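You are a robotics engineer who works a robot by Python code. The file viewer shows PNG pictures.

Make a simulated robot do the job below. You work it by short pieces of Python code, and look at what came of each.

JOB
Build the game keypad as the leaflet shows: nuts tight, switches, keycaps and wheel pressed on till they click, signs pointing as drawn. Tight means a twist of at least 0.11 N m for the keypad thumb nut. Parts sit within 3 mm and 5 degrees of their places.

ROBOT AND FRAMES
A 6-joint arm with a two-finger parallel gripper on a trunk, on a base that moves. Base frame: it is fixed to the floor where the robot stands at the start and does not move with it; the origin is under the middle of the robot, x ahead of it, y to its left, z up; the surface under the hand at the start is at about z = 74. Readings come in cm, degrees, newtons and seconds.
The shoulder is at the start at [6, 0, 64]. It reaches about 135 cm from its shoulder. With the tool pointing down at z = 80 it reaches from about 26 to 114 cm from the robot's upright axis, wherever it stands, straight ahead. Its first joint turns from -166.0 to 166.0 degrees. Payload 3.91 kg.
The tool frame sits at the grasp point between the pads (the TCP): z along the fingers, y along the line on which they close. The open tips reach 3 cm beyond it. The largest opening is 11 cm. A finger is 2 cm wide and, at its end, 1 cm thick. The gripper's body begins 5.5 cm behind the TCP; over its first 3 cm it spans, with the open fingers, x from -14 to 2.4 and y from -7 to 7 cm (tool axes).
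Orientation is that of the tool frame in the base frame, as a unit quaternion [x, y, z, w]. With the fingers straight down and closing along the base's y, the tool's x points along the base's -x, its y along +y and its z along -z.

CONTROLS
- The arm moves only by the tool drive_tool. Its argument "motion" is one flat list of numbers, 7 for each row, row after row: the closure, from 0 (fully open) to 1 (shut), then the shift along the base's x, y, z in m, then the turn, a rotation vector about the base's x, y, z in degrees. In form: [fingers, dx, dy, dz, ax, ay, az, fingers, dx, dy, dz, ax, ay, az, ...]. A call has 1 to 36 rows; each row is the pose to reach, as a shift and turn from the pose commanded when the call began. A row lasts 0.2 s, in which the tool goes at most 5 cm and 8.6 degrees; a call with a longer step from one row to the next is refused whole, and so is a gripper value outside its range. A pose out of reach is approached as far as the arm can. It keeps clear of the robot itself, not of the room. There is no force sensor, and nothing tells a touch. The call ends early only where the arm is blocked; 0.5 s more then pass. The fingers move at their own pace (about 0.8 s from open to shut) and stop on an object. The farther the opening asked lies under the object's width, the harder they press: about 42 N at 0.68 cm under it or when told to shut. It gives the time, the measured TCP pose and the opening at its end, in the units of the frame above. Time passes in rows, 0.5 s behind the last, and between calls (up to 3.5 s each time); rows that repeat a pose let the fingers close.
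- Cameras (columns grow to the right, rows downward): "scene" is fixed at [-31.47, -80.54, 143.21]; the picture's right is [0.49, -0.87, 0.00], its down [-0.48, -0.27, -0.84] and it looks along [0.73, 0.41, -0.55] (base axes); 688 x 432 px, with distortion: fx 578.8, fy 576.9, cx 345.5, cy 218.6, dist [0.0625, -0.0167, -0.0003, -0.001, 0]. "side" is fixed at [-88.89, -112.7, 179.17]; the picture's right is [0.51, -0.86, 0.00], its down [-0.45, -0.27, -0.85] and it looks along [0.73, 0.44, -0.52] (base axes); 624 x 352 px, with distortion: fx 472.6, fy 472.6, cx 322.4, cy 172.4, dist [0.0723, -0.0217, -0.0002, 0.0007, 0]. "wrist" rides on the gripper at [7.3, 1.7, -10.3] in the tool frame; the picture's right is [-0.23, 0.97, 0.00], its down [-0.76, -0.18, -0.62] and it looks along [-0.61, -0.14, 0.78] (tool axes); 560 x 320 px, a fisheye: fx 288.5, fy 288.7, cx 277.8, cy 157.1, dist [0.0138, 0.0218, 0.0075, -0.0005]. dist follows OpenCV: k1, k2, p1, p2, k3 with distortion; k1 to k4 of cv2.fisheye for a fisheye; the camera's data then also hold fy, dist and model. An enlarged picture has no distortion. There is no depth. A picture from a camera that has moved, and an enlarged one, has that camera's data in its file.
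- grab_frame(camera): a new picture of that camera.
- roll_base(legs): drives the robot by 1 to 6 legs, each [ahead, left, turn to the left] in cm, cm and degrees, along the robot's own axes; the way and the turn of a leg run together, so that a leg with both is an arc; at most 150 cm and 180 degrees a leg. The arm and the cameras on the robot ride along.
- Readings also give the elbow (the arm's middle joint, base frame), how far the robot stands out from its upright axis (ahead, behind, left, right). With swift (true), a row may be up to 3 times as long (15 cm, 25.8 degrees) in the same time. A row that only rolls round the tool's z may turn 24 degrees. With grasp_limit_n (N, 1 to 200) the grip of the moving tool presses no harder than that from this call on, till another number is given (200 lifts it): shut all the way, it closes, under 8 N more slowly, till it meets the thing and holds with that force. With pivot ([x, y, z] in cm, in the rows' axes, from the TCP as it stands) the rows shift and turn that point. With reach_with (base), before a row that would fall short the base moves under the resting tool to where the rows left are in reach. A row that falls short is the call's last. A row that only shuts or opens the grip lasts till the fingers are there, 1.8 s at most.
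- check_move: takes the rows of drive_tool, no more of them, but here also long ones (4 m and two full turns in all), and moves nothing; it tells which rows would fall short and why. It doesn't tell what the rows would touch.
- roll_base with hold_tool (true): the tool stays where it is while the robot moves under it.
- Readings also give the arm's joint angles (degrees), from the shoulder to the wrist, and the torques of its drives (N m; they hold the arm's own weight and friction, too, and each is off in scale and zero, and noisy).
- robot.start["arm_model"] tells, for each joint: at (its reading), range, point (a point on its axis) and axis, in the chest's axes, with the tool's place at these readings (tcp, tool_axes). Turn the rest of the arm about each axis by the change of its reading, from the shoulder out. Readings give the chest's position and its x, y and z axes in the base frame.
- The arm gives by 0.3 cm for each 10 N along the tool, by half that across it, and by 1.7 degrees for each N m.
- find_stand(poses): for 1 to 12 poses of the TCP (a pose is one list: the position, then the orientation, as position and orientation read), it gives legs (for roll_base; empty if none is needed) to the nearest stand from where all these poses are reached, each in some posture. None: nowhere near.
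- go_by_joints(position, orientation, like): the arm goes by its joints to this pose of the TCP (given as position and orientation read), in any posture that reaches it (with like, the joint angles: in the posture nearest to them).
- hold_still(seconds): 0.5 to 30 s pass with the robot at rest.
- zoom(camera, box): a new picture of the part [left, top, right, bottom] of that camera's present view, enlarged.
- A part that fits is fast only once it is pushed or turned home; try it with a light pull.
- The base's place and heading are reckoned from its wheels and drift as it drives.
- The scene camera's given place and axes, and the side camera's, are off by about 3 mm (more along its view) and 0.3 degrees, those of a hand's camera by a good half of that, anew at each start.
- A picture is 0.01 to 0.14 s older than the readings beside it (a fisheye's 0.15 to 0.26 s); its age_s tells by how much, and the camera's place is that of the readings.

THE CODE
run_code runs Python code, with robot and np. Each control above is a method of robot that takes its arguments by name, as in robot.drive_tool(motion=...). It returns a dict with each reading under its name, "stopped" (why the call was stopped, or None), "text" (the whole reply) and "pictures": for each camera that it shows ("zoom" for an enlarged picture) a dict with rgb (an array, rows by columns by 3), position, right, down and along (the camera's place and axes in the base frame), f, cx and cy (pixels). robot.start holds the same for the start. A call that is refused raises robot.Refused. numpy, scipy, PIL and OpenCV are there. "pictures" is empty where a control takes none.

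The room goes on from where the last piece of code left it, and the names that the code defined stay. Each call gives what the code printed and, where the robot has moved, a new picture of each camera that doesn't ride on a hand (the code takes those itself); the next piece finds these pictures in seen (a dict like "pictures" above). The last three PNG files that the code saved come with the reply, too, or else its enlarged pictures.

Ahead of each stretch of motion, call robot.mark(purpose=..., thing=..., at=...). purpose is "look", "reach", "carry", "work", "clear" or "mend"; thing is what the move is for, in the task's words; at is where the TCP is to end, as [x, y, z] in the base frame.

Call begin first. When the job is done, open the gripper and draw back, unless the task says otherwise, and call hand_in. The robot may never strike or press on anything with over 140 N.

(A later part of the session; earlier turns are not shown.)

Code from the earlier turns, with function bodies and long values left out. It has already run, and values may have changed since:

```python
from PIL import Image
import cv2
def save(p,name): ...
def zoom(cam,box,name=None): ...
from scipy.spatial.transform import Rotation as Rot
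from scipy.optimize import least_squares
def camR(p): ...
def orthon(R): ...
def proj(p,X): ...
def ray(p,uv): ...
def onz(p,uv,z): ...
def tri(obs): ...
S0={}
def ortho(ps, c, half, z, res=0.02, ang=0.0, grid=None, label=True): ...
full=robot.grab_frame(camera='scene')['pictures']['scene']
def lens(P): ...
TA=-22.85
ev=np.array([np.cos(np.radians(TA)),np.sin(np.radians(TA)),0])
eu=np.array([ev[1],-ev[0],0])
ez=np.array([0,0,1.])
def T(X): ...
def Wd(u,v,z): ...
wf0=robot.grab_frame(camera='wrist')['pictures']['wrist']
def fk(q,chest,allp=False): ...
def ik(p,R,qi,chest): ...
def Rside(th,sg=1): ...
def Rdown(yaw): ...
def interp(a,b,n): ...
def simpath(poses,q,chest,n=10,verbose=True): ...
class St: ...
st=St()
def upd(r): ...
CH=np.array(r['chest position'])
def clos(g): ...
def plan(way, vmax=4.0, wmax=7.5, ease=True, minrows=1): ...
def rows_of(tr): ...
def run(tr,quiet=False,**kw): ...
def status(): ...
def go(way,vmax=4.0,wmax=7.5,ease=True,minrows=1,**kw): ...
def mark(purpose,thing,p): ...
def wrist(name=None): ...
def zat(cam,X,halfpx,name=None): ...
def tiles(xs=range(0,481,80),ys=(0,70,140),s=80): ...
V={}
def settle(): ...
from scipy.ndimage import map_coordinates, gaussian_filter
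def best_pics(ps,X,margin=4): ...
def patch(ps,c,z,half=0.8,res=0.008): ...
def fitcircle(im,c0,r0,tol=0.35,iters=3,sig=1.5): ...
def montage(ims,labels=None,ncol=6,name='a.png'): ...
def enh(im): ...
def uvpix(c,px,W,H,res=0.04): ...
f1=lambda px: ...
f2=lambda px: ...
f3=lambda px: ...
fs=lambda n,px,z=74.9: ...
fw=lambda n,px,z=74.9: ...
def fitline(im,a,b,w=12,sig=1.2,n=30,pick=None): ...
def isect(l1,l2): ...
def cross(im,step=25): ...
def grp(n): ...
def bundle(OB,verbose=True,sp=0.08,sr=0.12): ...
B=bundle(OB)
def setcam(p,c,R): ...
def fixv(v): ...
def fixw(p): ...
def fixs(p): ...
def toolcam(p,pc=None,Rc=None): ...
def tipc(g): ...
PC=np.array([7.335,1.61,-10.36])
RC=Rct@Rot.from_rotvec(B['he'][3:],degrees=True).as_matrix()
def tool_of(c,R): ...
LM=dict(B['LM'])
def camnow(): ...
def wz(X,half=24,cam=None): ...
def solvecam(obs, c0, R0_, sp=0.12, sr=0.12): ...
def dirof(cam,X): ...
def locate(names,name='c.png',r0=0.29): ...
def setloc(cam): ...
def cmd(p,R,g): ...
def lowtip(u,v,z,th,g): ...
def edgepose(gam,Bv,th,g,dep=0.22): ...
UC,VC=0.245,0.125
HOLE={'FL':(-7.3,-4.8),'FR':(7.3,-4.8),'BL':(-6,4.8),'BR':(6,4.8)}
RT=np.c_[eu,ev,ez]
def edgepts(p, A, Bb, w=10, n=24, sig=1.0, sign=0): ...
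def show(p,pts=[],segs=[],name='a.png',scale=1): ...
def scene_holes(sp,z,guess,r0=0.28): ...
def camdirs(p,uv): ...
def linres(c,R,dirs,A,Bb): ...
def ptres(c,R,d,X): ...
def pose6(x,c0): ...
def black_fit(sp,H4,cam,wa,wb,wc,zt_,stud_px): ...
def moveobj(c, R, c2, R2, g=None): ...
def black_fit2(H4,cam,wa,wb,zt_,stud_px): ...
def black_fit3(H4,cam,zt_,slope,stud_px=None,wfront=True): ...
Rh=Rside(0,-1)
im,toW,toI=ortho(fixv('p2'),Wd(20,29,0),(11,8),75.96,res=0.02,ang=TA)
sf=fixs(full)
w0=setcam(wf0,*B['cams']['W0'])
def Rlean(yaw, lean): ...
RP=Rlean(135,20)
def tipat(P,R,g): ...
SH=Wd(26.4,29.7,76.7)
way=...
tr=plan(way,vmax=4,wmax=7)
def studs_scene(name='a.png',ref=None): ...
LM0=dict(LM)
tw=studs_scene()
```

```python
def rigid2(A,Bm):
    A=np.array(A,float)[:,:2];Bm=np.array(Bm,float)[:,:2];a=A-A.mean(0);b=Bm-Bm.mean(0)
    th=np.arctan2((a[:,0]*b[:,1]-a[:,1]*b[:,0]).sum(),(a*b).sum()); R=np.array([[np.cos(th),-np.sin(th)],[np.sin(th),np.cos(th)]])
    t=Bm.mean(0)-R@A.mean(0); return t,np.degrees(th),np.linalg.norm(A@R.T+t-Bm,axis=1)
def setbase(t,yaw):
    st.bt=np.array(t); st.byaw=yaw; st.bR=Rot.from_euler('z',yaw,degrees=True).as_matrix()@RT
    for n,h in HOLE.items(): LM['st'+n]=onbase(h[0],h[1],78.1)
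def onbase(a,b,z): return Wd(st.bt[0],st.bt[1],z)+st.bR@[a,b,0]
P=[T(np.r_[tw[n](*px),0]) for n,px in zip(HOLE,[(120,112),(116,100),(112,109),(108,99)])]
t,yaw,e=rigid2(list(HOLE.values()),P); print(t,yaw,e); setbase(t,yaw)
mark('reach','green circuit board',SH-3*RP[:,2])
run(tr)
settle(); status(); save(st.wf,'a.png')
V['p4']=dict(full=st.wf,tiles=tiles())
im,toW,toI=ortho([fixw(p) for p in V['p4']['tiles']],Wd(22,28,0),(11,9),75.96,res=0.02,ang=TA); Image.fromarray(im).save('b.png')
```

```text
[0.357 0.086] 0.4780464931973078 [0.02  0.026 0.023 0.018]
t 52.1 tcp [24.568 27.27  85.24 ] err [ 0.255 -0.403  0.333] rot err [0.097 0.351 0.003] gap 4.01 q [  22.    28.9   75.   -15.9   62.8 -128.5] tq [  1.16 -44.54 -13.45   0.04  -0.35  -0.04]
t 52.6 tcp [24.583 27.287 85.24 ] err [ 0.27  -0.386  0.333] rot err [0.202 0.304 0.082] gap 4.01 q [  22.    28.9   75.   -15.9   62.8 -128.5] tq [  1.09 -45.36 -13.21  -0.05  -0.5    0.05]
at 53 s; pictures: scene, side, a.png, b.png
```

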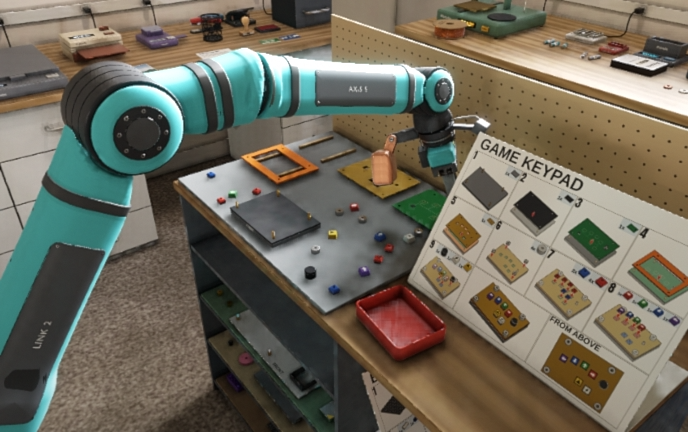

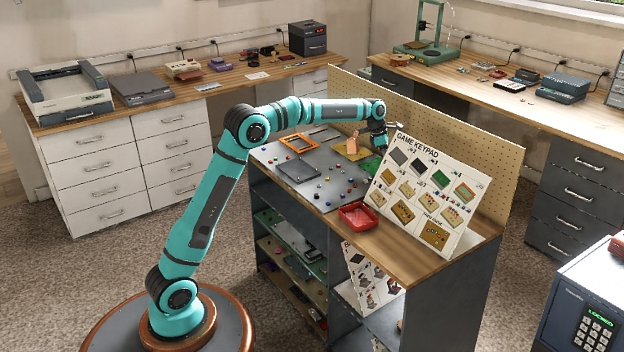

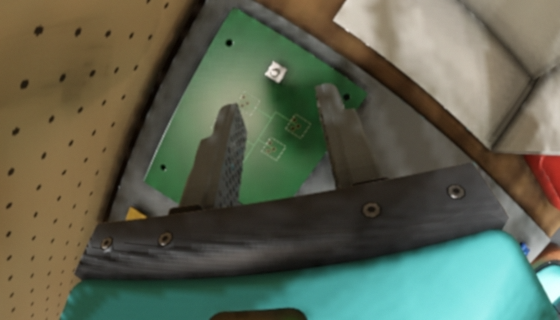

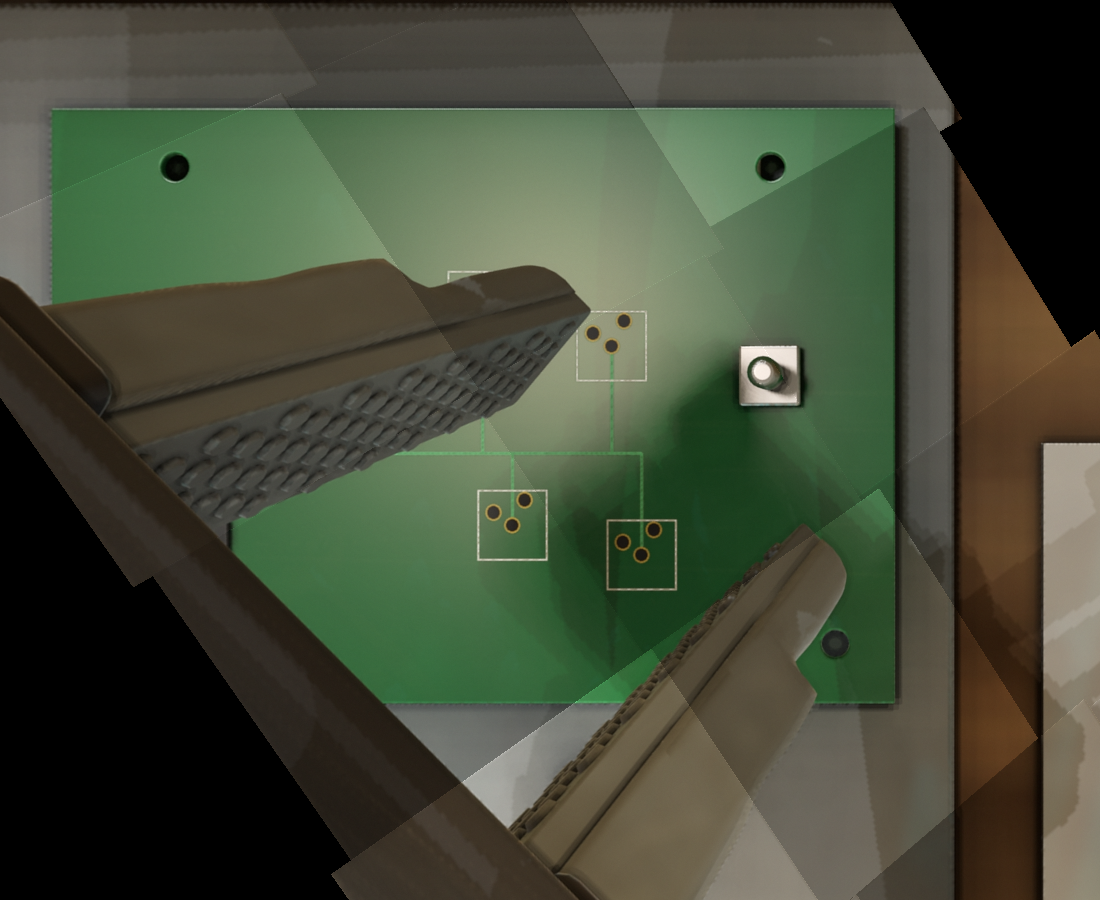

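```python
P=[];ims=[]
for n,px in dict(FL=(204,636),FR=(935,635),BL=(268,156),BR=(869,155)).items():
    c=uvpix((20,29),px,1100,800,0.02); im,toW,toI=patch(fixv('p2'),c,75.96); cc,rr,e=fitcircle(im,(100,100),35); P.append(T(np.r_[toW(*cc),0]))
tp,yp,e=rigid2(list(HOLE.values()),P); print(tp,yp,e)
RPCB=Rot.from_euler('z',yp,degrees=True).as_matrix()@RT
for n,h in HOLE.items(): LM['pc'+n]=Wd(*tp,75.96)+RPCB@[*h,0]
cam=locate(['pcBL','pcBR','pcFR']); print('cam',T(cam[0]))
Xs=Wd(*tp,75.96)+RPCB@[6.0,0.6,0]
p=wz(Xs+ez,20,cam); im,toW,toI=patch(p,Xs,76.3,half=1.2,res=0.006); Image.fromarray(cross(im,50)).save('a.png')
im2,_,_=ortho(fixv('p2'),Xs+0.8*eu+1.2*ev,2.4,76.3,res=0.008,ang=TA); Image.fromarray(cross(enh(im2),50)).save('b.png'); print(T(Xs))
```

```text
[20.378 29.071] 0.1284139146972163 [0.009 0.005 0.006 0.01 ]
cam corr [ 0.146 -0.066  0.106  0.017 -0.1    0.114] res [0.662 0.283 0.588]
actual tcp [24.518 27.478 85.262] off uvz [ 0.205 -0.196  0.355] rot off uvz [-0.355  0.095  0.155]
cam [28.044 28.787 97.492]
[26.376 29.685 75.96 ]
at 53 s; pictures: c.png, a.png, b.png
```

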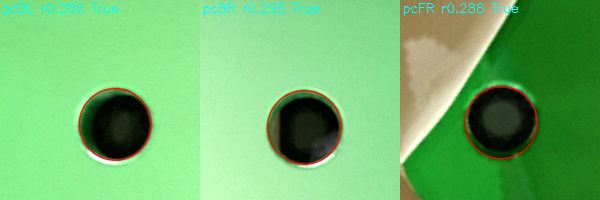

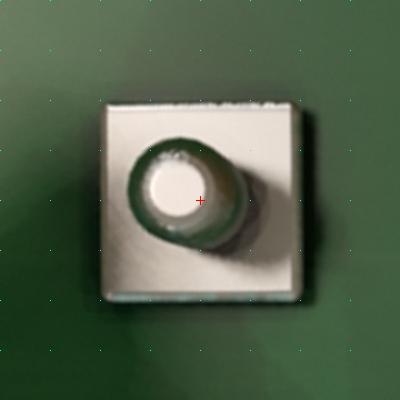

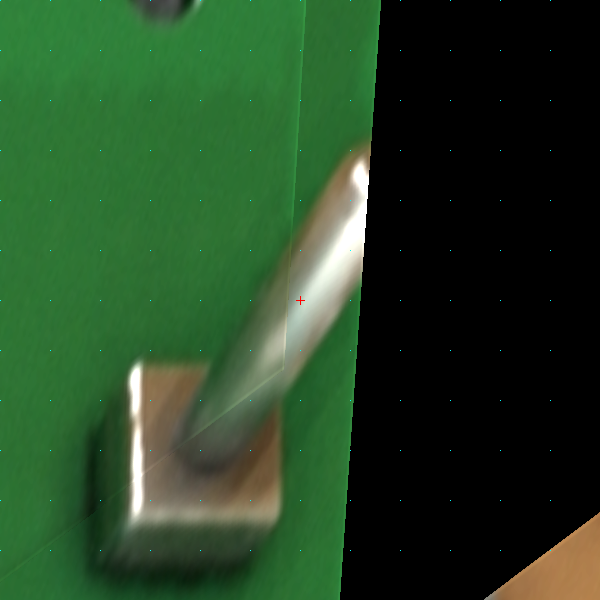

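```python
st.roff=np.array([0.1,0.2,0.1])
zt=RP[:,2]; mid=np.r_[Xs[:2],77.2]; tip=mid+zt*(0.52/0.94)
mark('reach','green circuit board',tip-3*zt)
go([tipat(tip-2*zt,RP,2.5),tipat(tip,RP,2.0)],vmax=2)
run([(st.cp,st.cR,0)]*2)
wrist(); zoom('wrist',[225,50,335,160],'a.png')
mark('carry','green circuit board',onbase(6,0.6,80))
go([(st.cp+3*ez,st.cR,0)],vmax=1.2)
settle(); status(); save(st.wf,'b.png')
zat('scene',Wd(18,29,79),57,'c.png')
```

```text
t 54.9 tcp [25.625 29.115 79.3  ] err [ 0.045 -0.173  0.156] rot err [ 0.077  0.336 -0.132] gap 1.99 q [  22.7   31.9   76.3  -16.6   58.4 -127.7] tq [  0.42 -47.67 -13.34  -0.03  -0.39  -0.03]
t 55.7 tcp [25.484 29.089 79.4  ] err [-0.095 -0.2    0.256] rot err [ 0.369  0.163 -0.019] gap 0.46 q [  22.7   31.7   76.5  -16.3   58.2 -127.7] tq [  0.47 -45.49 -13.65   0.1   -0.55   0.05]
t 57.0 tcp [25.513 29.123 82.48 ] err [-0.066 -0.166  0.336] rot err [ 0.369  0.163 -0.019] gap 0.46 q [  22.7   31.2   74.2  -15.8   60.9 -128.6] tq [  1.49 -47.18 -13.67  -0.03  -0.29   0.02]
t 57.5 tcp [25.547 29.094 82.49 ] err [-0.032 -0.195  0.346] rot err [ 0.369  0.163 -0.019] gap 0.46 q [  22.7   31.2   74.2  -15.8   60.9 -128.7] tq [  0.84 -46.96 -13.78   0.05  -0.34   0.02]
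at 57 s; pictures: scene, side, a.png, b.png, c.png
```

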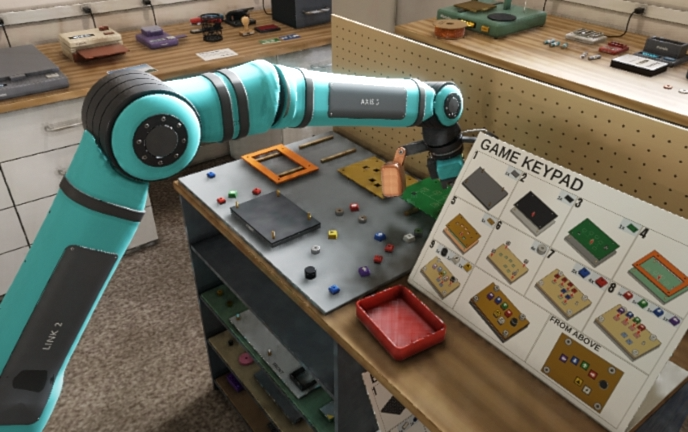

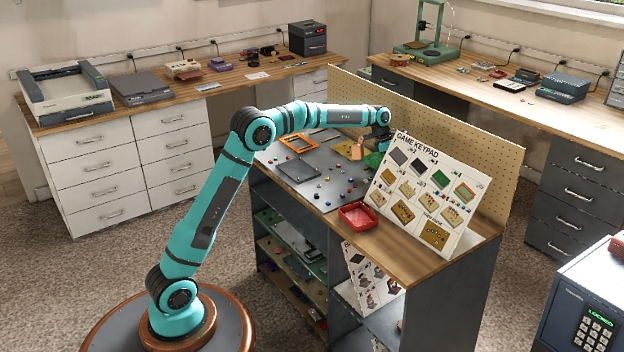

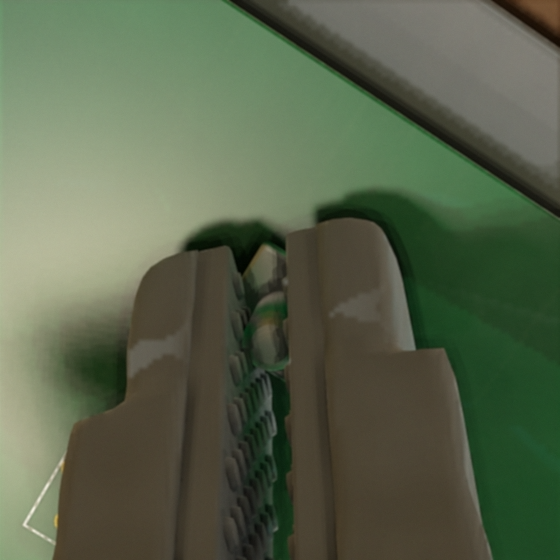

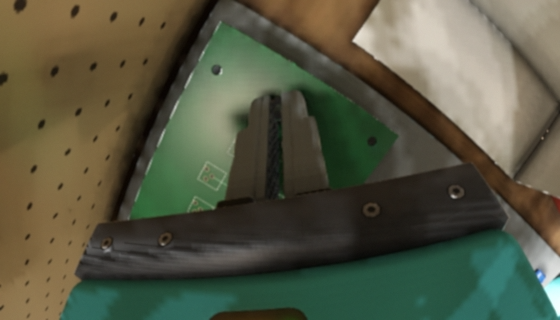

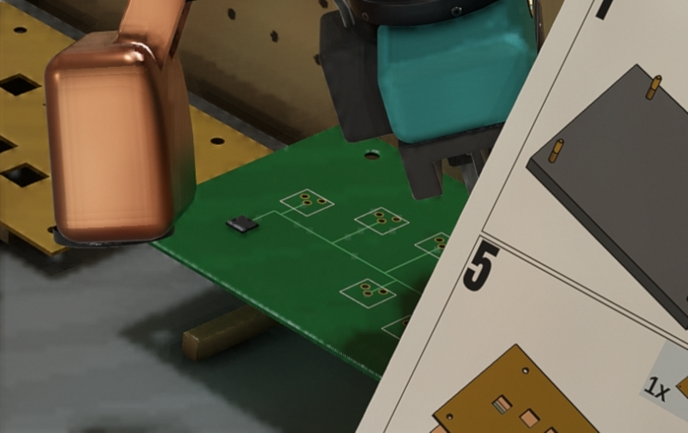

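```python
st.off=-0.05*eu-0.19*ev+0.33*ez
st.ap=st.cp+st.off; st.aR=st.cR.copy()
pc_c=Wd(*tp,78.96+0.03); pc_R=RPCB.copy()
a=moveobj(pc_c,pc_R,Wd(14,24,82),pc_R); b=moveobj(pc_c,pc_R,Wd(3,5,82),st.bR); c=moveobj(pc_c,pc_R,onbase(0,0,79.6),st.bR)
go([a,b,c],vmax=3)
settle(); status(); save(st.wf,'a.png')
SB=zat('scene',Wd(0,-1,78),57,'b.png')
```

```text
t 60.8 tcp [ 5.461  0.174 83.09 ] err [-0.098 -0.161  0.336] rot err [ 0.135 -0.039  0.165] gap 0.46 q [   4.1    6.9  108.9  -21.6   56.4 -105.8] tq [  0.52 -26.98 -12.79   0.02  -0.26  -0.04]
t 61.3 tcp [ 5.442  0.166 83.11 ] err [-0.116 -0.168  0.356] rot err [ 0.135 -0.039  0.165] gap 0.46 q [   4.1    6.9  108.9  -21.5   56.4 -105.8] tq [  1.27 -26.8  -13.48  -0.04  -0.37   0.1 ]
at 61 s; pictures: scene, side, a.png, b.png
```

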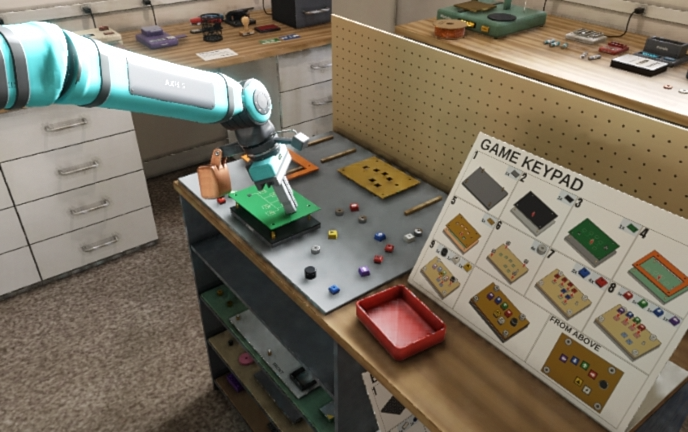

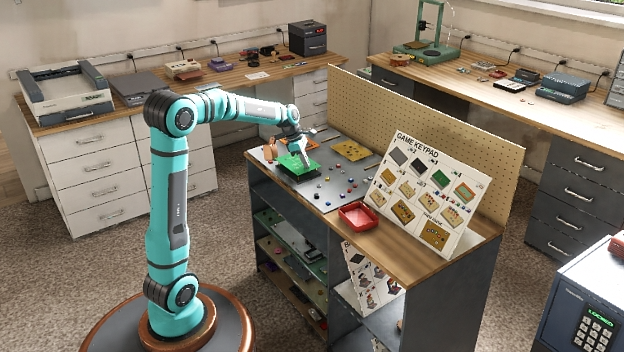

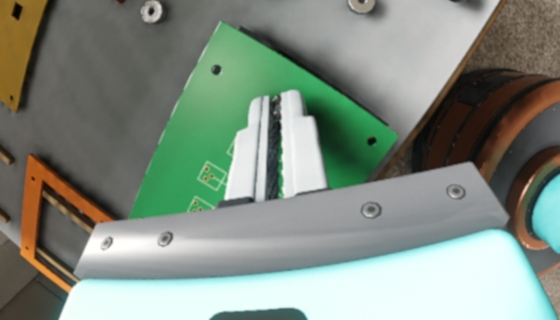

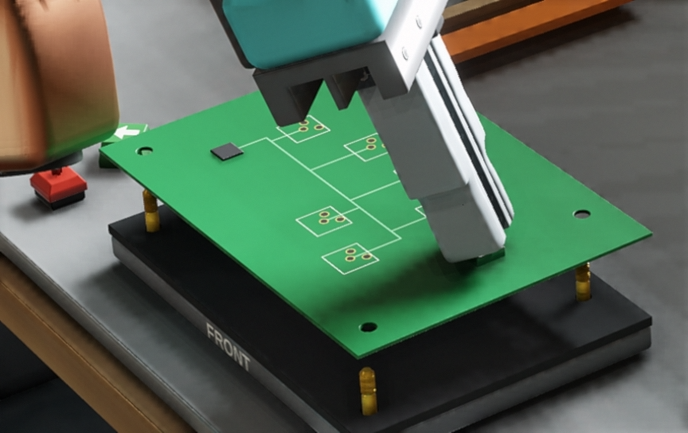

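```python
def findhole(p,X,r0=0.285,search=45,ims=None,lb=None,label='',dark=False):
    im,toW,toI=patch(p,X,X[2]); f=im.astype(float)
    if dark: g=-gaussian_filter(f.sum(-1),14)
    else:
        yy,xx=np.mgrid[:200,:200]; ring=(np.hypot(xx-100,yy-100)>70)&(np.hypot(xx-100,yy-100)<95)
        dd=np.linalg.norm(f-np.median(f[ring],0),axis=-1); g=gaussian_filter(np.minimum(dd,45),16)
    sub=g[100-search:100+search,100-search:100+search]; j=np.unravel_index(sub.argmax(),sub.shape)
    cc,rr,e=fitcircle(im,(j[1]+100-search,j[0]+100-search),r0/0.008,tol=0.35,iters=4)
    ok=abs(rr*0.008-r0)<0.035 and e<1.3
    if ims is not None:
        im=enh(im); cv2.circle(im,(int(cc[0]*16),int(cc[1]*16)),int(abs(rr)*16),(255,0,0),1,cv2.LINE_AA,4); ims.append(im); lb.append(f'{label} r{rr*0.008:.3f} e{e:.1f} {ok}')
    return np.r_[toW(*cc),X[2]] if ok else None
def inview(X,cam=None,m=4):
    uv=proj(setcam(st.wf,*(cam or camnow())),X); return m<uv[0]<560-m and m<uv[1]<320-m
def fit_sheet(c0,R0_,sfe,wfe,wlm,thick,name='c.png',extra=None,rot_sd=3):
    cam=camnow(); sc=B['cams']['S']; ims=[];lb=[];so=[];wo=[];lo=[]
    for n in sfe:
        a=np.r_[HOLE[n],0]; X=c0+R0_@a; Y=findhole(fixs(zat('scene',X,30)),X,ims=ims,lb=lb,label='S'+n)
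        if Y is not None: so.append((a,dirof(sc,Y)))
    for n in wfe:
        a=np.r_[HOLE[n],0]; X=c0+R0_@a
        if not inview(X): continue
        Y=findhole(wz(X,30),X,ims=ims,lb=lb,label='W'+n)
        if Y is not None: wo.append((a,dirof(cam,Y)))
    for n in wlm:
        X=LM[n]
        if not inview(X): continue
        Y=findhole(wz(X,30),X,ims=ims,lb=lb,label=n,dark=True)
        if Y is not None: lo.append((X,dirof(cam,Y)))
    montage(ims,lb,min(6,len(ims)),name)
    def un(x): return c0+RT@x[:3],Rot.from_rotvec(RT@x[3:6],degrees=True).as_matrix()@R0_,cam[0]+x[6:9],Rot.from_rotvec(x[9:12],degrees=True).as_matrix()@cam[1]
    def f(x):
        c,R,cc,cR=un(x)
        r=[ptres(*sc,d,c+R@a)/0.02 for a,d in so]+[ptres(cc,cR,d,c+R@a)/0.008 for a,d in wo]+[ptres(cc,cR,d,X)/0.025 for X,d in lo]
        r+=[x[6:9]/0.1,x[9:12]/0.12,x[:3]/1.0,x[3:6]/rot_sd]
        if extra: r+=extra(c,R,cc,cR)
        return np.concatenate(r)
    s=least_squares(f,np.zeros(12),loss='soft_l1',f_scale=2); c,R,cc,cR=un(s.x)
    print('cost',round(s.cost,1),'cam',s.x[6:],'sd',np.sqrt(np.diag(np.linalg.inv(s.jac.T@s.jac)))[:6])
    print('sheet vs base: uvz',T(c)-[*st.bt,0],'rot',RT.T@Rot.from_matrix(R@st.bR.T).as_rotvec(degrees=True))
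    for n in HOLE: print('  ',n,T(c+R@[*HOLE[n],-thick])-T(LM['st'+n]))
    setloc((cc,cR)); return c,R
pc_c,pc_R=fit_sheet(onbase(0,0,79.6),st.bR,['FL','FR','BR'],['BR','FR'],['nutA','nutC','frBR','frBL'],0.16)
```

```text
cost 1.6 cam [ 0.055 -0.02   0.063 -0.044  0.068  0.112] sd [0.063 0.037 0.047 0.202 0.132 0.077]
sheet vs base: uvz [-0.189  0.162 79.639] rot [ 0.277 -0.076  0.793]
   FL [-0.121  0.063  1.346]
   FR [-0.124  0.265  1.366]
   BL [-0.254  0.079  1.394]
   BR [-0.257  0.244  1.411]
actual tcp [ 5.447  0.238 83.224] off uvz [-0.111 -0.096  0.47 ] rot off uvz [-0.121  0.014  0.225]
at 61 s; pictures: c.png
```

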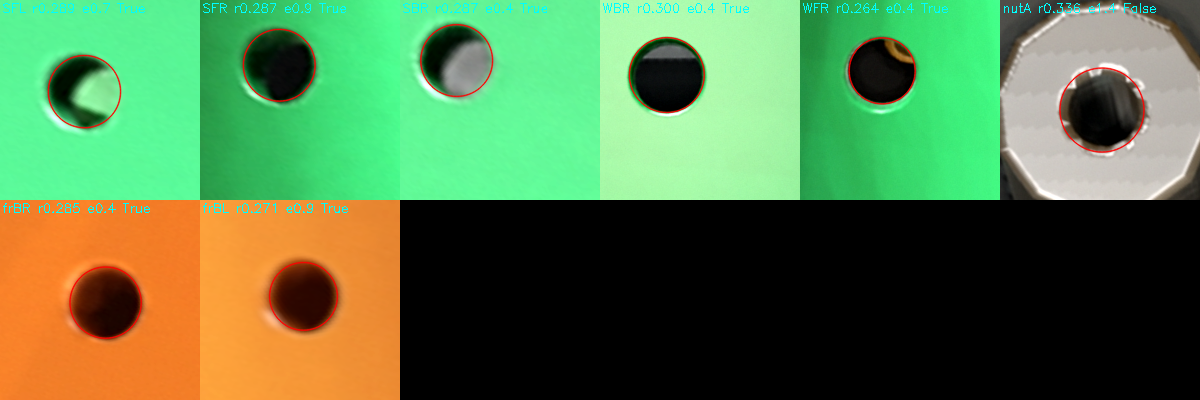

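```python
go([moveobj(pc_c,pc_R,onbase(0,0,78.5),st.bR)],vmax=0.5)
settle(); status()
pc_c,pc_R=fit_sheet(onbase(0,0,78.5),st.bR,['FL','FR','BR'],['BR','FR'],['nutA','nutC','frBR','frBL'],0.16)
ims=[]
for n in ('BR','FR'):
    X=LM['st'+n]; im,toW,toI=patch(wz(X,24,st.cam),X,78.1,half=0.6,res=0.003); ims.append(cross(im,33))
montage(ims,['BR','FR'],2,'a.png')
```

```text
t 62.5 tcp [ 5.732 -0.135 81.84 ] err [-0.02  -0.252  0.232] rot err [ 0.315  0.214 -0.033] gap 0.46 q [   4.3    7.3  109.8  -21.4   55.7 -105. ] tq [  1.12 -27.26 -13.13   0.11  -0.33   0.03]
t 63.0 tcp [ 5.738 -0.175 81.84 ] err [-0.014 -0.293  0.232] rot err [ 0.315  0.214 -0.033] gap 0.46 q [   4.3    7.2  109.8  -21.4   55.7 -105. ] tq [  0.66 -26.94 -12.99  -0.02  -0.29   0.05]
cost 3.6 cam [ 0.137 -0.085  0.103 -0.052  0.03   0.134] sd [0.071 0.042 0.053 0.205 0.132 0.079]
sheet vs base: uvz [ 0.062 -0.085 78.401] rot [-0.26   0.078 -0.008]
   FL [ 0.061 -0.084  0.173]
   FR [ 0.061 -0.086  0.153]
   BL [ 0.062 -0.085  0.128]
   BR [ 0.062 -0.086  0.111]
actual tcp [ 5.71  -0.061 81.972] off uvz [-0.042 -0.178  0.364] rot off uvz [-0.229  0.103  0.202]
at 63 s; pictures: scene, side, c.png, a.png
```

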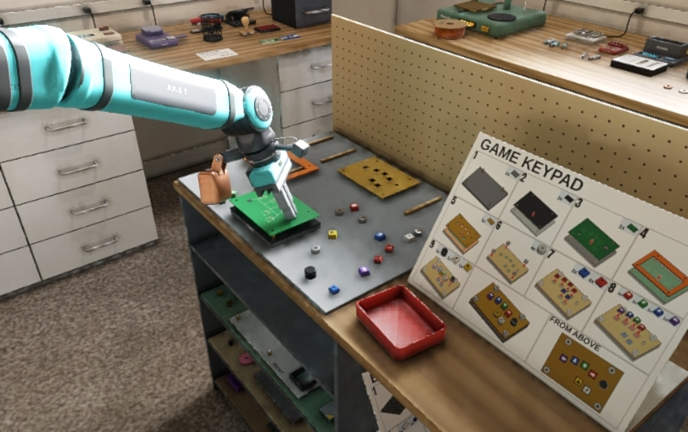

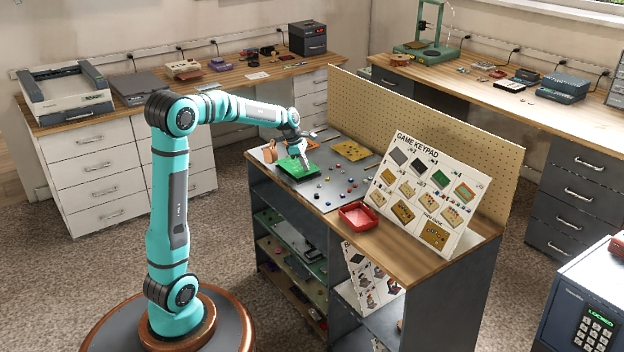

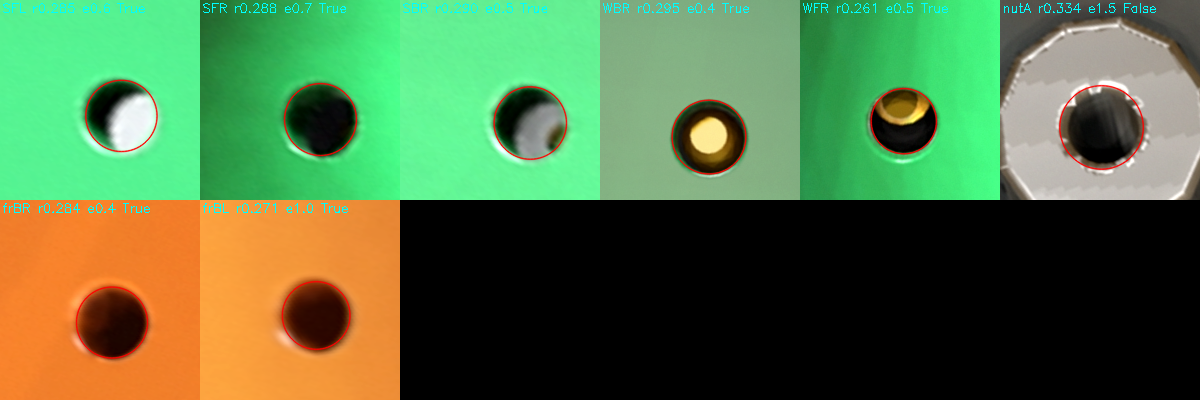

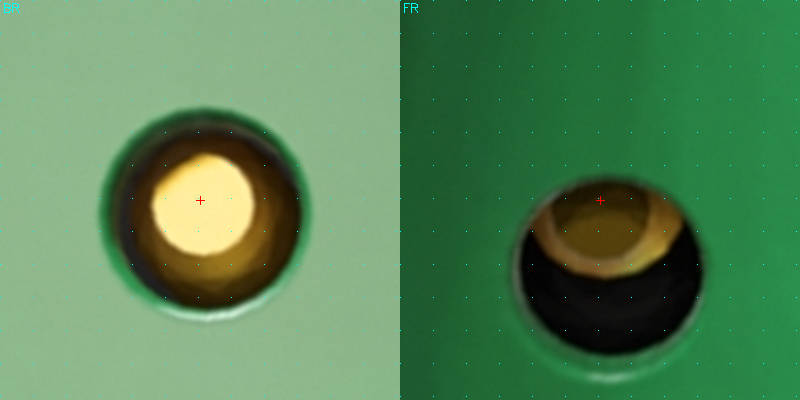

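```python
a=moveobj(pc_c,pc_R,onbase(0.01,-0.02,78.38),pc_R); b=moveobj(pc_c,pc_R,onbase(0.01,-0.02,77.8),pc_R)
run([a,a]+[(a[0]+(b[0]-a[0])*s,a[1],0) for s in (0.3,0.65,1)])
wrist('a.png'); SB=zat('scene',Wd(0,-1,78),57,'b.png')
```

```text
t 64.4 tcp [ 5.674 -0.126 81.3  ] err [-0.026 -0.308  0.293] rot err [0.329 0.068 0.088] gap 0.46 q [   4.2    7.4  110.2  -21.6   55.2 -104.6] tq [  0.22 -26.72 -12.27   0.13  -0.04   0.02]
at 64 s; pictures: scene, side, a.png, b.png
```

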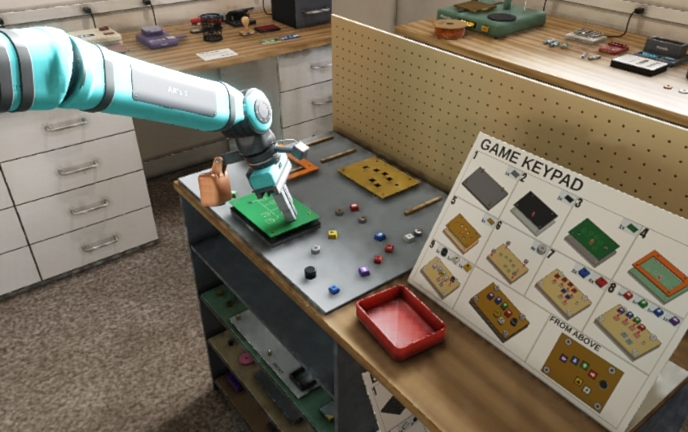

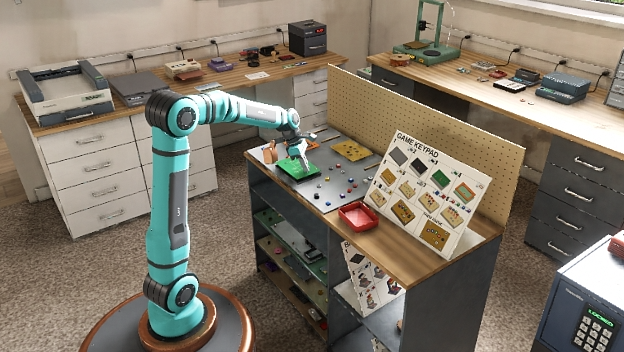

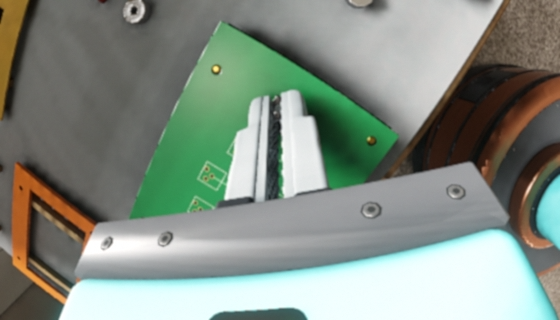

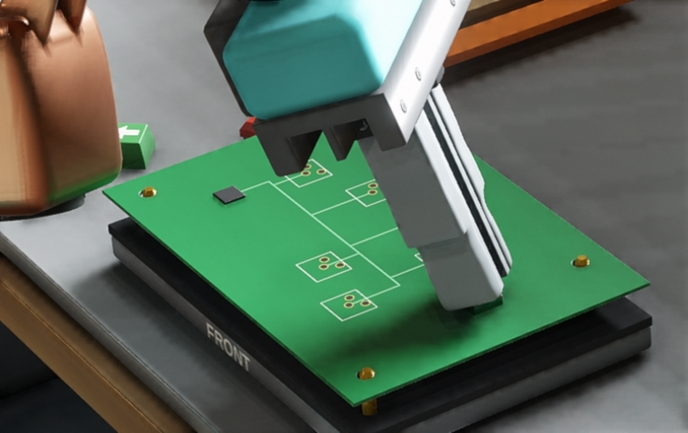

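```python
go([(st.cp-1.25*ez-0.03*ev,st.cR,0)],vmax=0.5)
mark('clear','green circuit board',st.cp+4*ez)
run([(st.cp,st.cR,2.2)],quiet=True)
tf,yf,e=rigid2([HOLE[n] for n in HOLE],[T(LM['fr'+n]) for n in HOLE]); print(tf,yf,e)
RF=Rot.from_euler('z',yf,degrees=True).as_matrix()@RT
GF=Wd(*tf,75.82)+RF@[2.5,4.73,0]; RG=Rdown(90+yf)
mark('reach','orange frame',GF+3*ez)
go([(st.cp+3.0*ez,st.cR,3),tipat(Wd(-6,11,83),Rlean(108,8),4.4),tipat(GF+2.5*ez,RG,4.4)],vmax=3.5)
settle(); status(); save(st.wf,'a.png')
SB=zat('scene',Wd(0,-1,77),57,'b.png')
locate(['frBR','frFR','frFL','frBL'])
```

```text
t 65.6 tcp [ 5.555 -0.177 80.22 ] err [-0.146 -0.329  0.463] rot err [ 0.265 -0.025  0.099] gap 0.46 q [   4.2    7.9  111.   -22.    54.  -104. ] tq [  0.61 -27.15 -11.34   0.31   0.17  -0.02]
[-19.966  14.148] 0.22827908334792046 [0.008 0.02  0.028 0.014]
t 69.6 tcp [-17.769  18.784  81.14 ] err [-0.326 -0.282  0.184] rot err [-0.166  0.076  0.076] gap 4.37 q [ -2.   34.3  69.   -0.4  76.3 -65.3] tq [  0.83 -48.92 -13.43   0.52  -0.25  -0.05]
t 70.1 tcp [-17.773  18.793  81.11 ] err [-0.33  -0.273  0.154] rot err [-0.262  0.013  0.235] gap 4.37 q [ -2.   34.3  69.1  -0.4  76.2 -65.3] tq [  0.77 -49.14 -13.04   0.52  -0.26   0.  ]
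frFR out of view
cam corr [ 0.08  -0.081 -0.031 -0.028 -0.016 -0.029] res [0.117]
actual tcp [-17.721  18.855  81.195] off uvz [-0.278 -0.211  0.239] rot off uvz [ 0.102 -0.082  0.274]
at 70 s; pictures: scene, side, a.png, b.png, c.png
```

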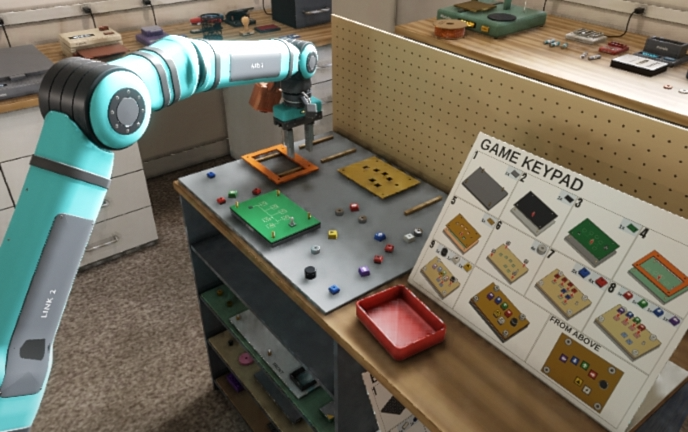

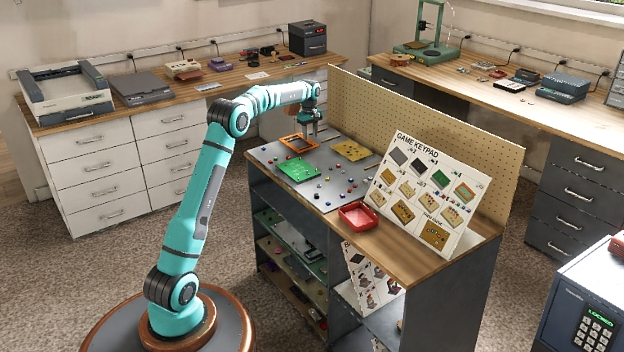

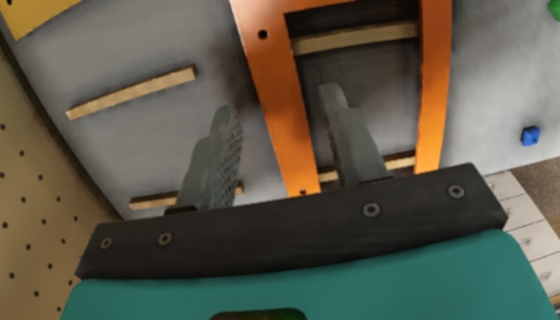

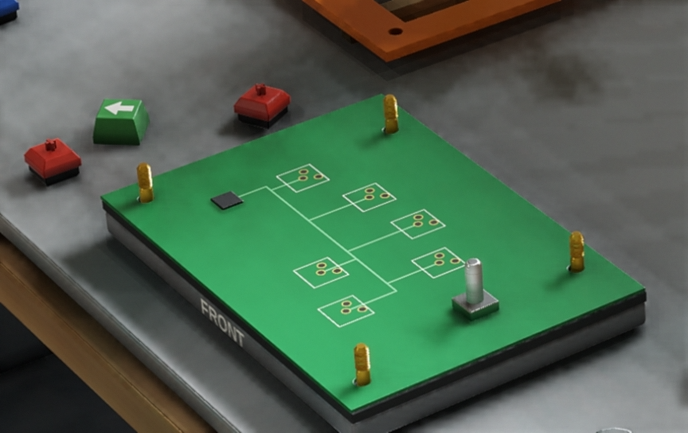

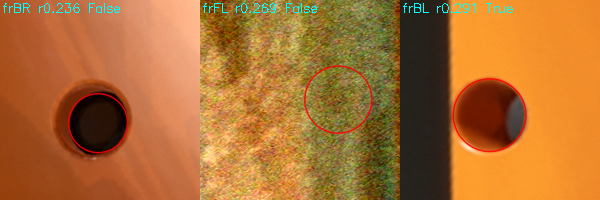

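```python
st.roff=np.array([-0.1,0,0.2]); st.off=-0.25*eu-0.22*ev+0.24*ez
go([tipat(GF,RG,4.0)],vmax=1.2)
run([(st.cp,st.cR,0)]*2)
st.ap=st.cp+st.off; st.aR=Rot.from_rotvec(st.roff,degrees=True).as_matrix()@st.cR
fc=Wd(*tf,76.22); fR=RF.copy()
mark('carry','orange frame',onbase(2.5,4.73,79.6))
a=moveobj(fc,fR,fc+4.0*ez,fR); b=moveobj(fc,fR,Wd(-8,5,81.5),st.bR); c=moveobj(fc,fR,onbase(0,0,79.7),st.bR)
go([a,b,c],vmax=3)
settle(); status(); save(st.wf,'a.png')
SB=zat('scene',Wd(0,-1,78),57,'b.png')
fc,fR=fit_sheet(onbase(0,0,79.7),st.bR,['FL','FR','BR','BL'],['BR','FR'],['nutA','nutC'],0.45)
```

```text
t 71.1 tcp [-17.438  18.902  78.8  ] err [-0.204 -0.207  0.22 ] rot err [-0.068  0.159  0.393] gap 3.95 q [ -1.7  34.8  70.6   0.1  74.4 -65.7] tq [  1.09 -49.36 -13.44   0.42  -0.24  -0.08]
t 71.9 tcp [-17.388  18.912  78.79 ] err [-0.154 -0.196  0.21 ] rot err [-0.068  0.159  0.393] gap 2.4 q [ -1.7  34.9  70.6   0.1  74.4 -65.8] tq [  0.85 -47.89 -12.85   0.3   -0.19   0.  ]
t 74.8 tcp [ 2.895  4.899 82.22 ] err [-0.172 -0.158  0.16 ] rot err [-0.068  0.159  0.143] gap 2.4 q [  8.4  14.8  98.1   0.1  67.1 -75.9] tq [  1.25 -33.26 -13.44   0.44  -0.15   0.06]
t 75.3 tcp [ 2.921  4.888 82.24 ] err [-0.146 -0.169  0.18 ] rot err [-0.068  0.159  0.143] gap 2.4 q [  8.4  14.8  98.1   0.1  67.1 -75.8] tq [  1.19 -33.68 -13.6    0.42  -0.15   0.01]
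cost 1.2 cam [ 0.079 -0.115 -0.006 -0.033 -0.023 -0.013] sd [0.106 0.061 0.075 0.149 0.112 0.091]
sheet vs base: uvz [ 0.067  0.136 79.826] rot [-0.055 -0.071 -0.008]
   FL [0.067 0.137 1.272]
   FR [0.067 0.135 1.29 ]
   BL [0.068 0.137 1.264]
   BR [0.068 0.135 1.279]
actual tcp [ 2.976  5.009 82.335] off uvz [-0.092 -0.047  0.275] rot off uvz [-0.224 -0.025 -0.038]
at 75 s; pictures: scene, side, a.png, b.png, c.png
```

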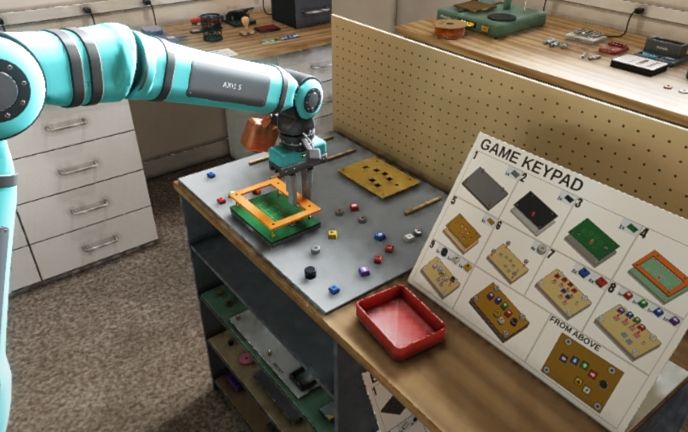

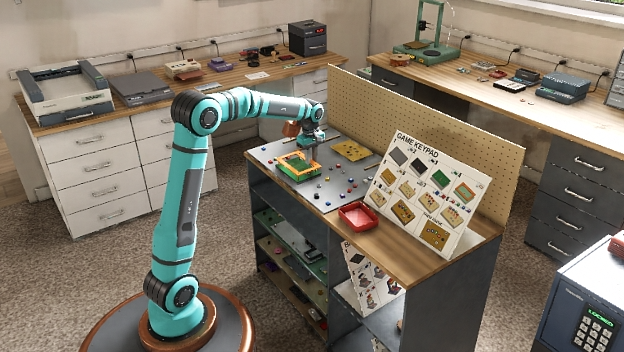

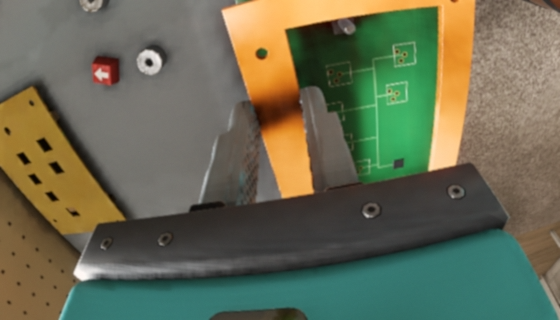

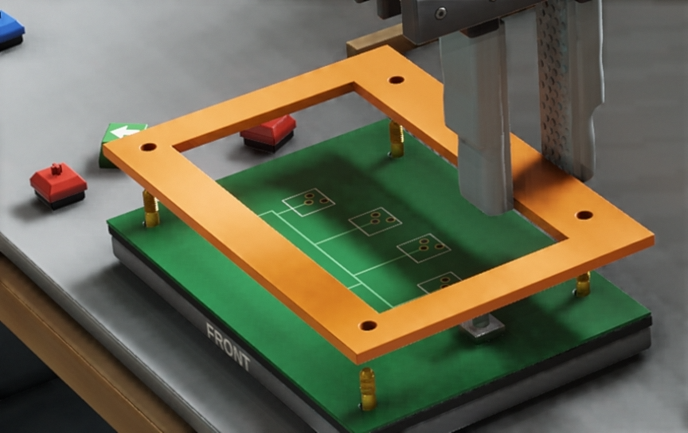

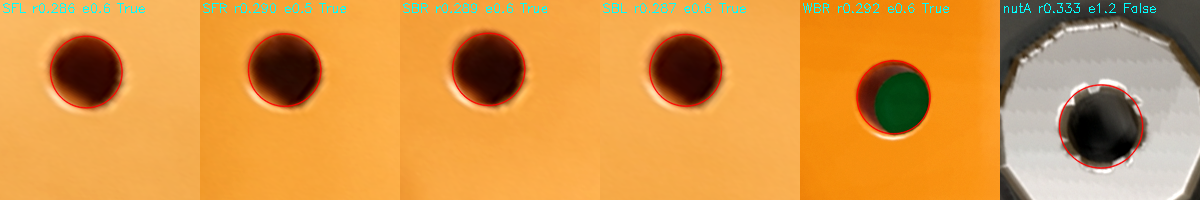

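```python
SW={1:(-5.0,0.4),2:(-2.4,1.6),3:(0.2,2.0),4:(2.8,1.2),5:(0.8,-2.4),6:(3.4,-3.0)}
_fh=findhole
def findhole(p,X,r0=0.285,search=45,ims=None,lb=None,label='',dark=False):
    if label.startswith('nut'): r0=0.31
    return _fh(p,X,r0,search,ims,lb,label,dark)
go([moveobj(fc,fR,onbase(0,0,78.72),st.bR)],vmax=0.5)
settle(); status()
fc,fR=fit_sheet(onbase(0,0,78.72),st.bR,['FL','FR','BR','BL'],['BR','FR'],['nutA','nutB'],0.45)
ims=[]
X=LM['stBR']; im,toW,toI=patch(wz(X,24,st.cam),X,78.1,half=0.6,res=0.003); ims.append(cross(im,33))
for k in (5,6):
    X=onbase(*SW[k],76.56); im,toW,toI=patch(wz(X,30,st.cam),X,76.56,half=0.9,res=0.0045); ims.append(cross(im,22))
montage(ims,None,3,'a.png')
```

```text
t 76.6 tcp [ 2.875  4.792 81.18 ] err [-0.128 -0.126  0.224] rot err [-0.113  0.237  0.135] gap 2.4 q [  8.3  14.9  99.1   0.1  65.9 -75.8] tq [  0.78 -34.13 -13.08   0.61  -0.34  -0.03]
t 77.1 tcp [ 2.875  4.792 81.17 ] err [-0.128 -0.126  0.214] rot err [-0.113  0.237  0.135] gap 2.4 q [  8.3  14.9  99.1   0.1  65.9 -75.8] tq [  1.95 -32.94 -12.44   0.41  -0.22   0.  ]
cost 2.3 cam [ 0.067 -0.202 -0.019 -0.049 -0.019 -0.016] sd [0.111 0.063 0.079 0.149 0.113 0.091]
sheet vs base: uvz [-0.038 -0.012 78.671] rot [-0.021 -0.029 -0.009]
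   FL [-0.038 -0.011  0.119]
   FR [-0.038 -0.014  0.127]
   BL [-0.037 -0.011  0.116]
   BR [-0.037 -0.013  0.122]
actual tcp [ 2.904  4.85  81.287] off uvz [-0.099 -0.068  0.331] rot off uvz [-0.28  -0.063 -0.058]
at 77 s; pictures: scene, side, c.png, a.png
```

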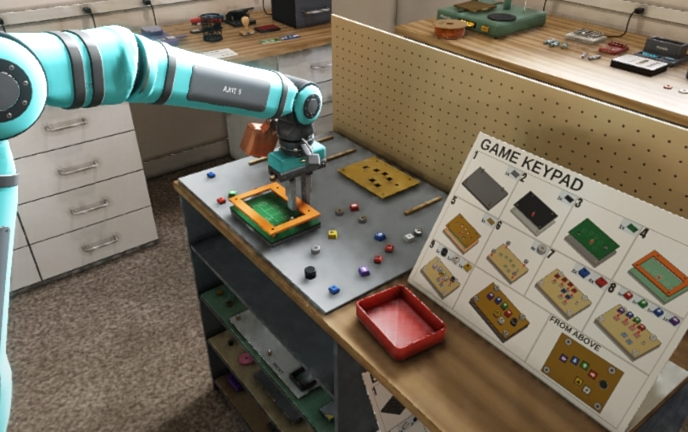

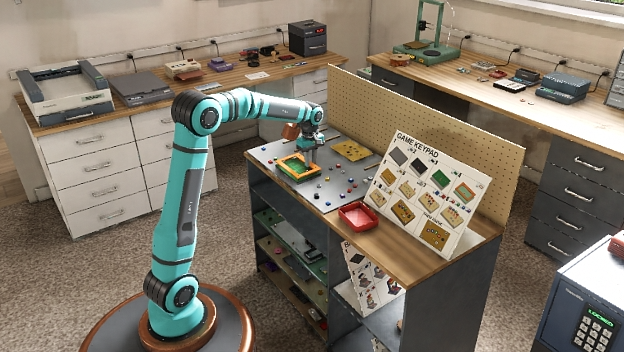

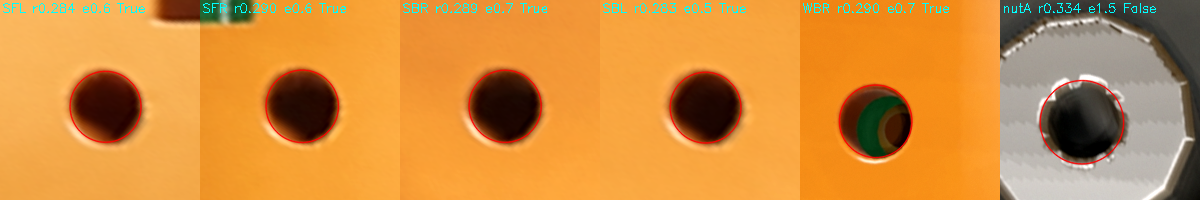

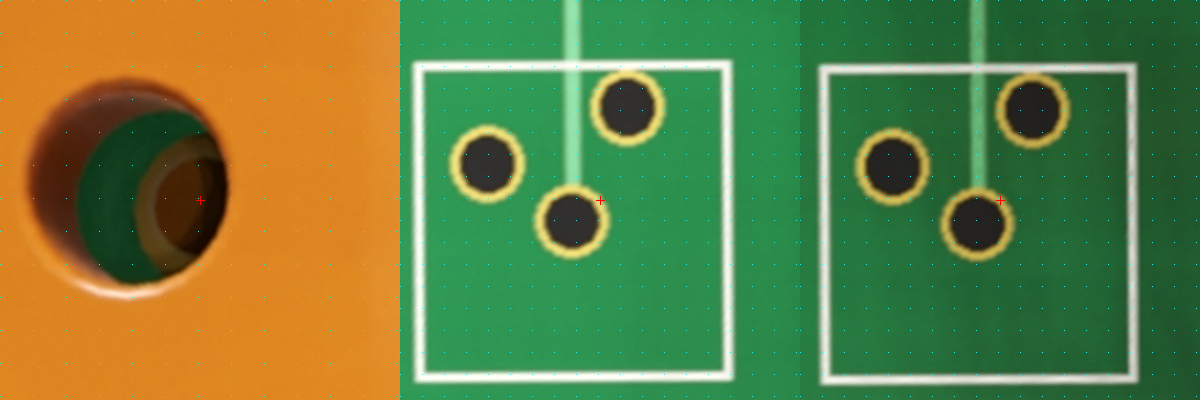

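```python
a=moveobj(fc,fR,onbase(0.01,-0.02,78.62),fR); b=moveobj(fc,fR,onbase(0.01,-0.02,77.95),fR)
run([a]+[(a[0]+(b[0]-a[0])*s,a[1],0) for s in (0.2,0.45,0.75,1)])
SB=zat('scene',Wd(0,-1,78),57,'b.png')
```

```text
t 78.3 tcp [ 2.935  4.623 80.46 ] err [-0.115 -0.288  0.226] rot err [-0.049  0.142 -0.183] gap 2.4 q [  8.4  15.   99.6   0.1  65.2 -75.9] tq [  1.33 -33.   -12.38   0.39   0.17   0.05]
at 78 s; pictures: scene, side, b.png
```

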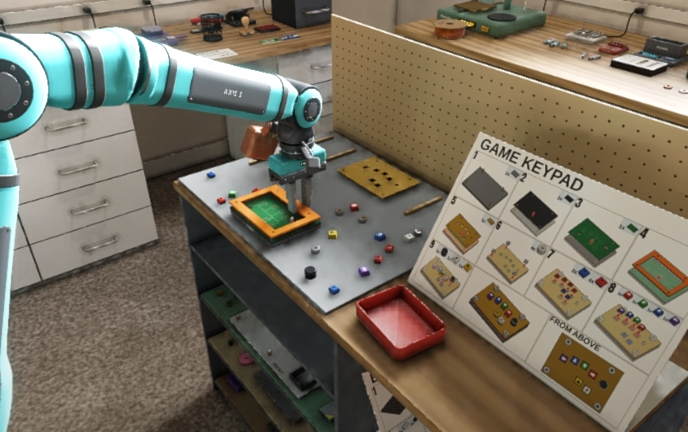

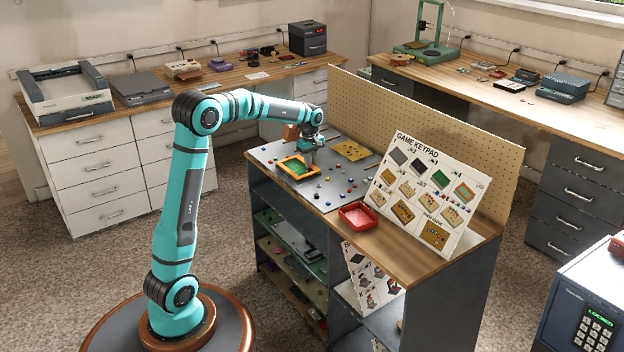

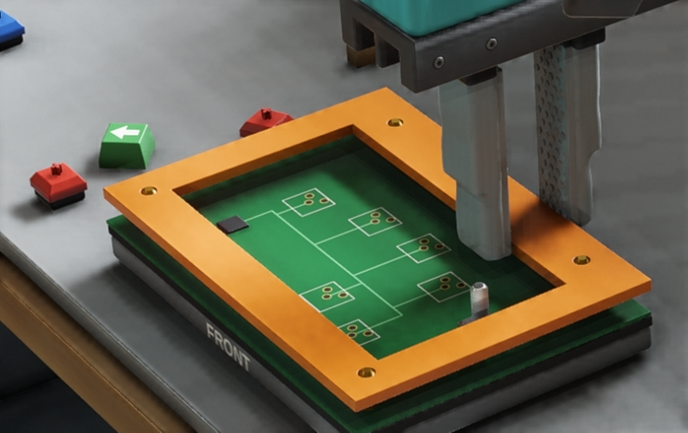

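```python
go([(st.cp-0.92*ez-0.04*ev,st.cR,0)],vmax=0.5)
mark('clear','orange frame',st.cp+4*ez)
run([(st.cp,st.cR,3.8)],quiet=True)
sp=fixs(S0['plate'])
Hp=scene_holes(sp,75.98,{'FL':(110,151),'FR':(345,296),'BL':(310,96)})
tq_,yq,e=rigid2([HOLE[n] for n in Hp],[T(X) for X in Hp.values()]); print(tq_,yq,e)
RQ=Rot.from_euler('z',yq,degrees=True).as_matrix()@RT
for n,h in HOLE.items(): LM['pl'+n]=Wd(*tq_,75.98)+RQ@[*h,0]
RL=Rlean(90+yq,25)
def platetip(c,R,k=3,d=0.42):
    corner=c+R@[SW[k][0]-0.35,(SW[k][1]-0.7-6)/2,-d]
    return corner+RL[:,0]*1.0
GQ=platetip(Wd(*tq_,75.98),RQ)
tcp=GQ-3*RL[:,2]; cc=setcam(st.wf,tcp+RL@PC,RL@RC)
for n in HOLE: print(n,proj(cc,LM['pl'+n]))
mark('reach','yellow plate',tcp)
st.off=-0.12*eu-0.25*ev+0.25*ez
go([(st.cp+3.5*ez,st.cR,5),tipat(Wd(0.5,18,82),Rlean(90,16),7.7),tipat(GQ+2.0*ez,RL,7.7)],vmax=3.5)
settle(); status(); save(st.wf,'a.png')
SB=zat('scene',Wd(0,-1,77),57,'b.png')
locate(['plBR','plFR','plFL','plBL'])
```

```text
t 79.2 tcp [ 3.014  4.667 79.69 ] err [-0.036 -0.204  0.376] rot err [-0.049  0.141 -0.024] gap 2.4 q [  8.4  15.3 100.2   0.2  64.3 -76. ] tq [  2.84 -32.1  -11.18   0.02   0.15  -0.03]
[-0.126 29.368] 0.14866482338568385 [0.009 0.012 0.008]
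FL [347.377 236.959]
FR [299.166 -17.26 ]
BL [193.415 238.961]
BR [142.019  51.862]
t 82.5 tcp [-0.845 27.011 80.5  ] err [-0.334 -0.255  0.048] rot err [ 0.302  0.253 -0.252] gap 7.67 q [  4.5  40.2  61.5 -23.5  86.5 -68.5] tq [  1.06 -52.51 -12.87  -0.13  -0.07   0.  ]
t 83.0 tcp [-0.855 27.008 80.48 ] err [-0.343 -0.259  0.028] rot err [ 0.302  0.253 -0.252] gap 7.67 q [  4.5  40.2  61.5 -23.5  86.5 -68.5] tq [  1.17 -52.71 -13.64  -0.22  -0.06   0.07]
plFR out of view
cam corr [ 0.169 -0.084  0.09  -0.035 -0.051  0.01 ] res [0.189]
actual tcp [-1.063 27.209 80.627] off uvz [-0.551 -0.057  0.176] rot off uvz [-0.356  0.146 -0.182]
at 83 s; pictures: scene, side, a.png, b.png, c.png
```

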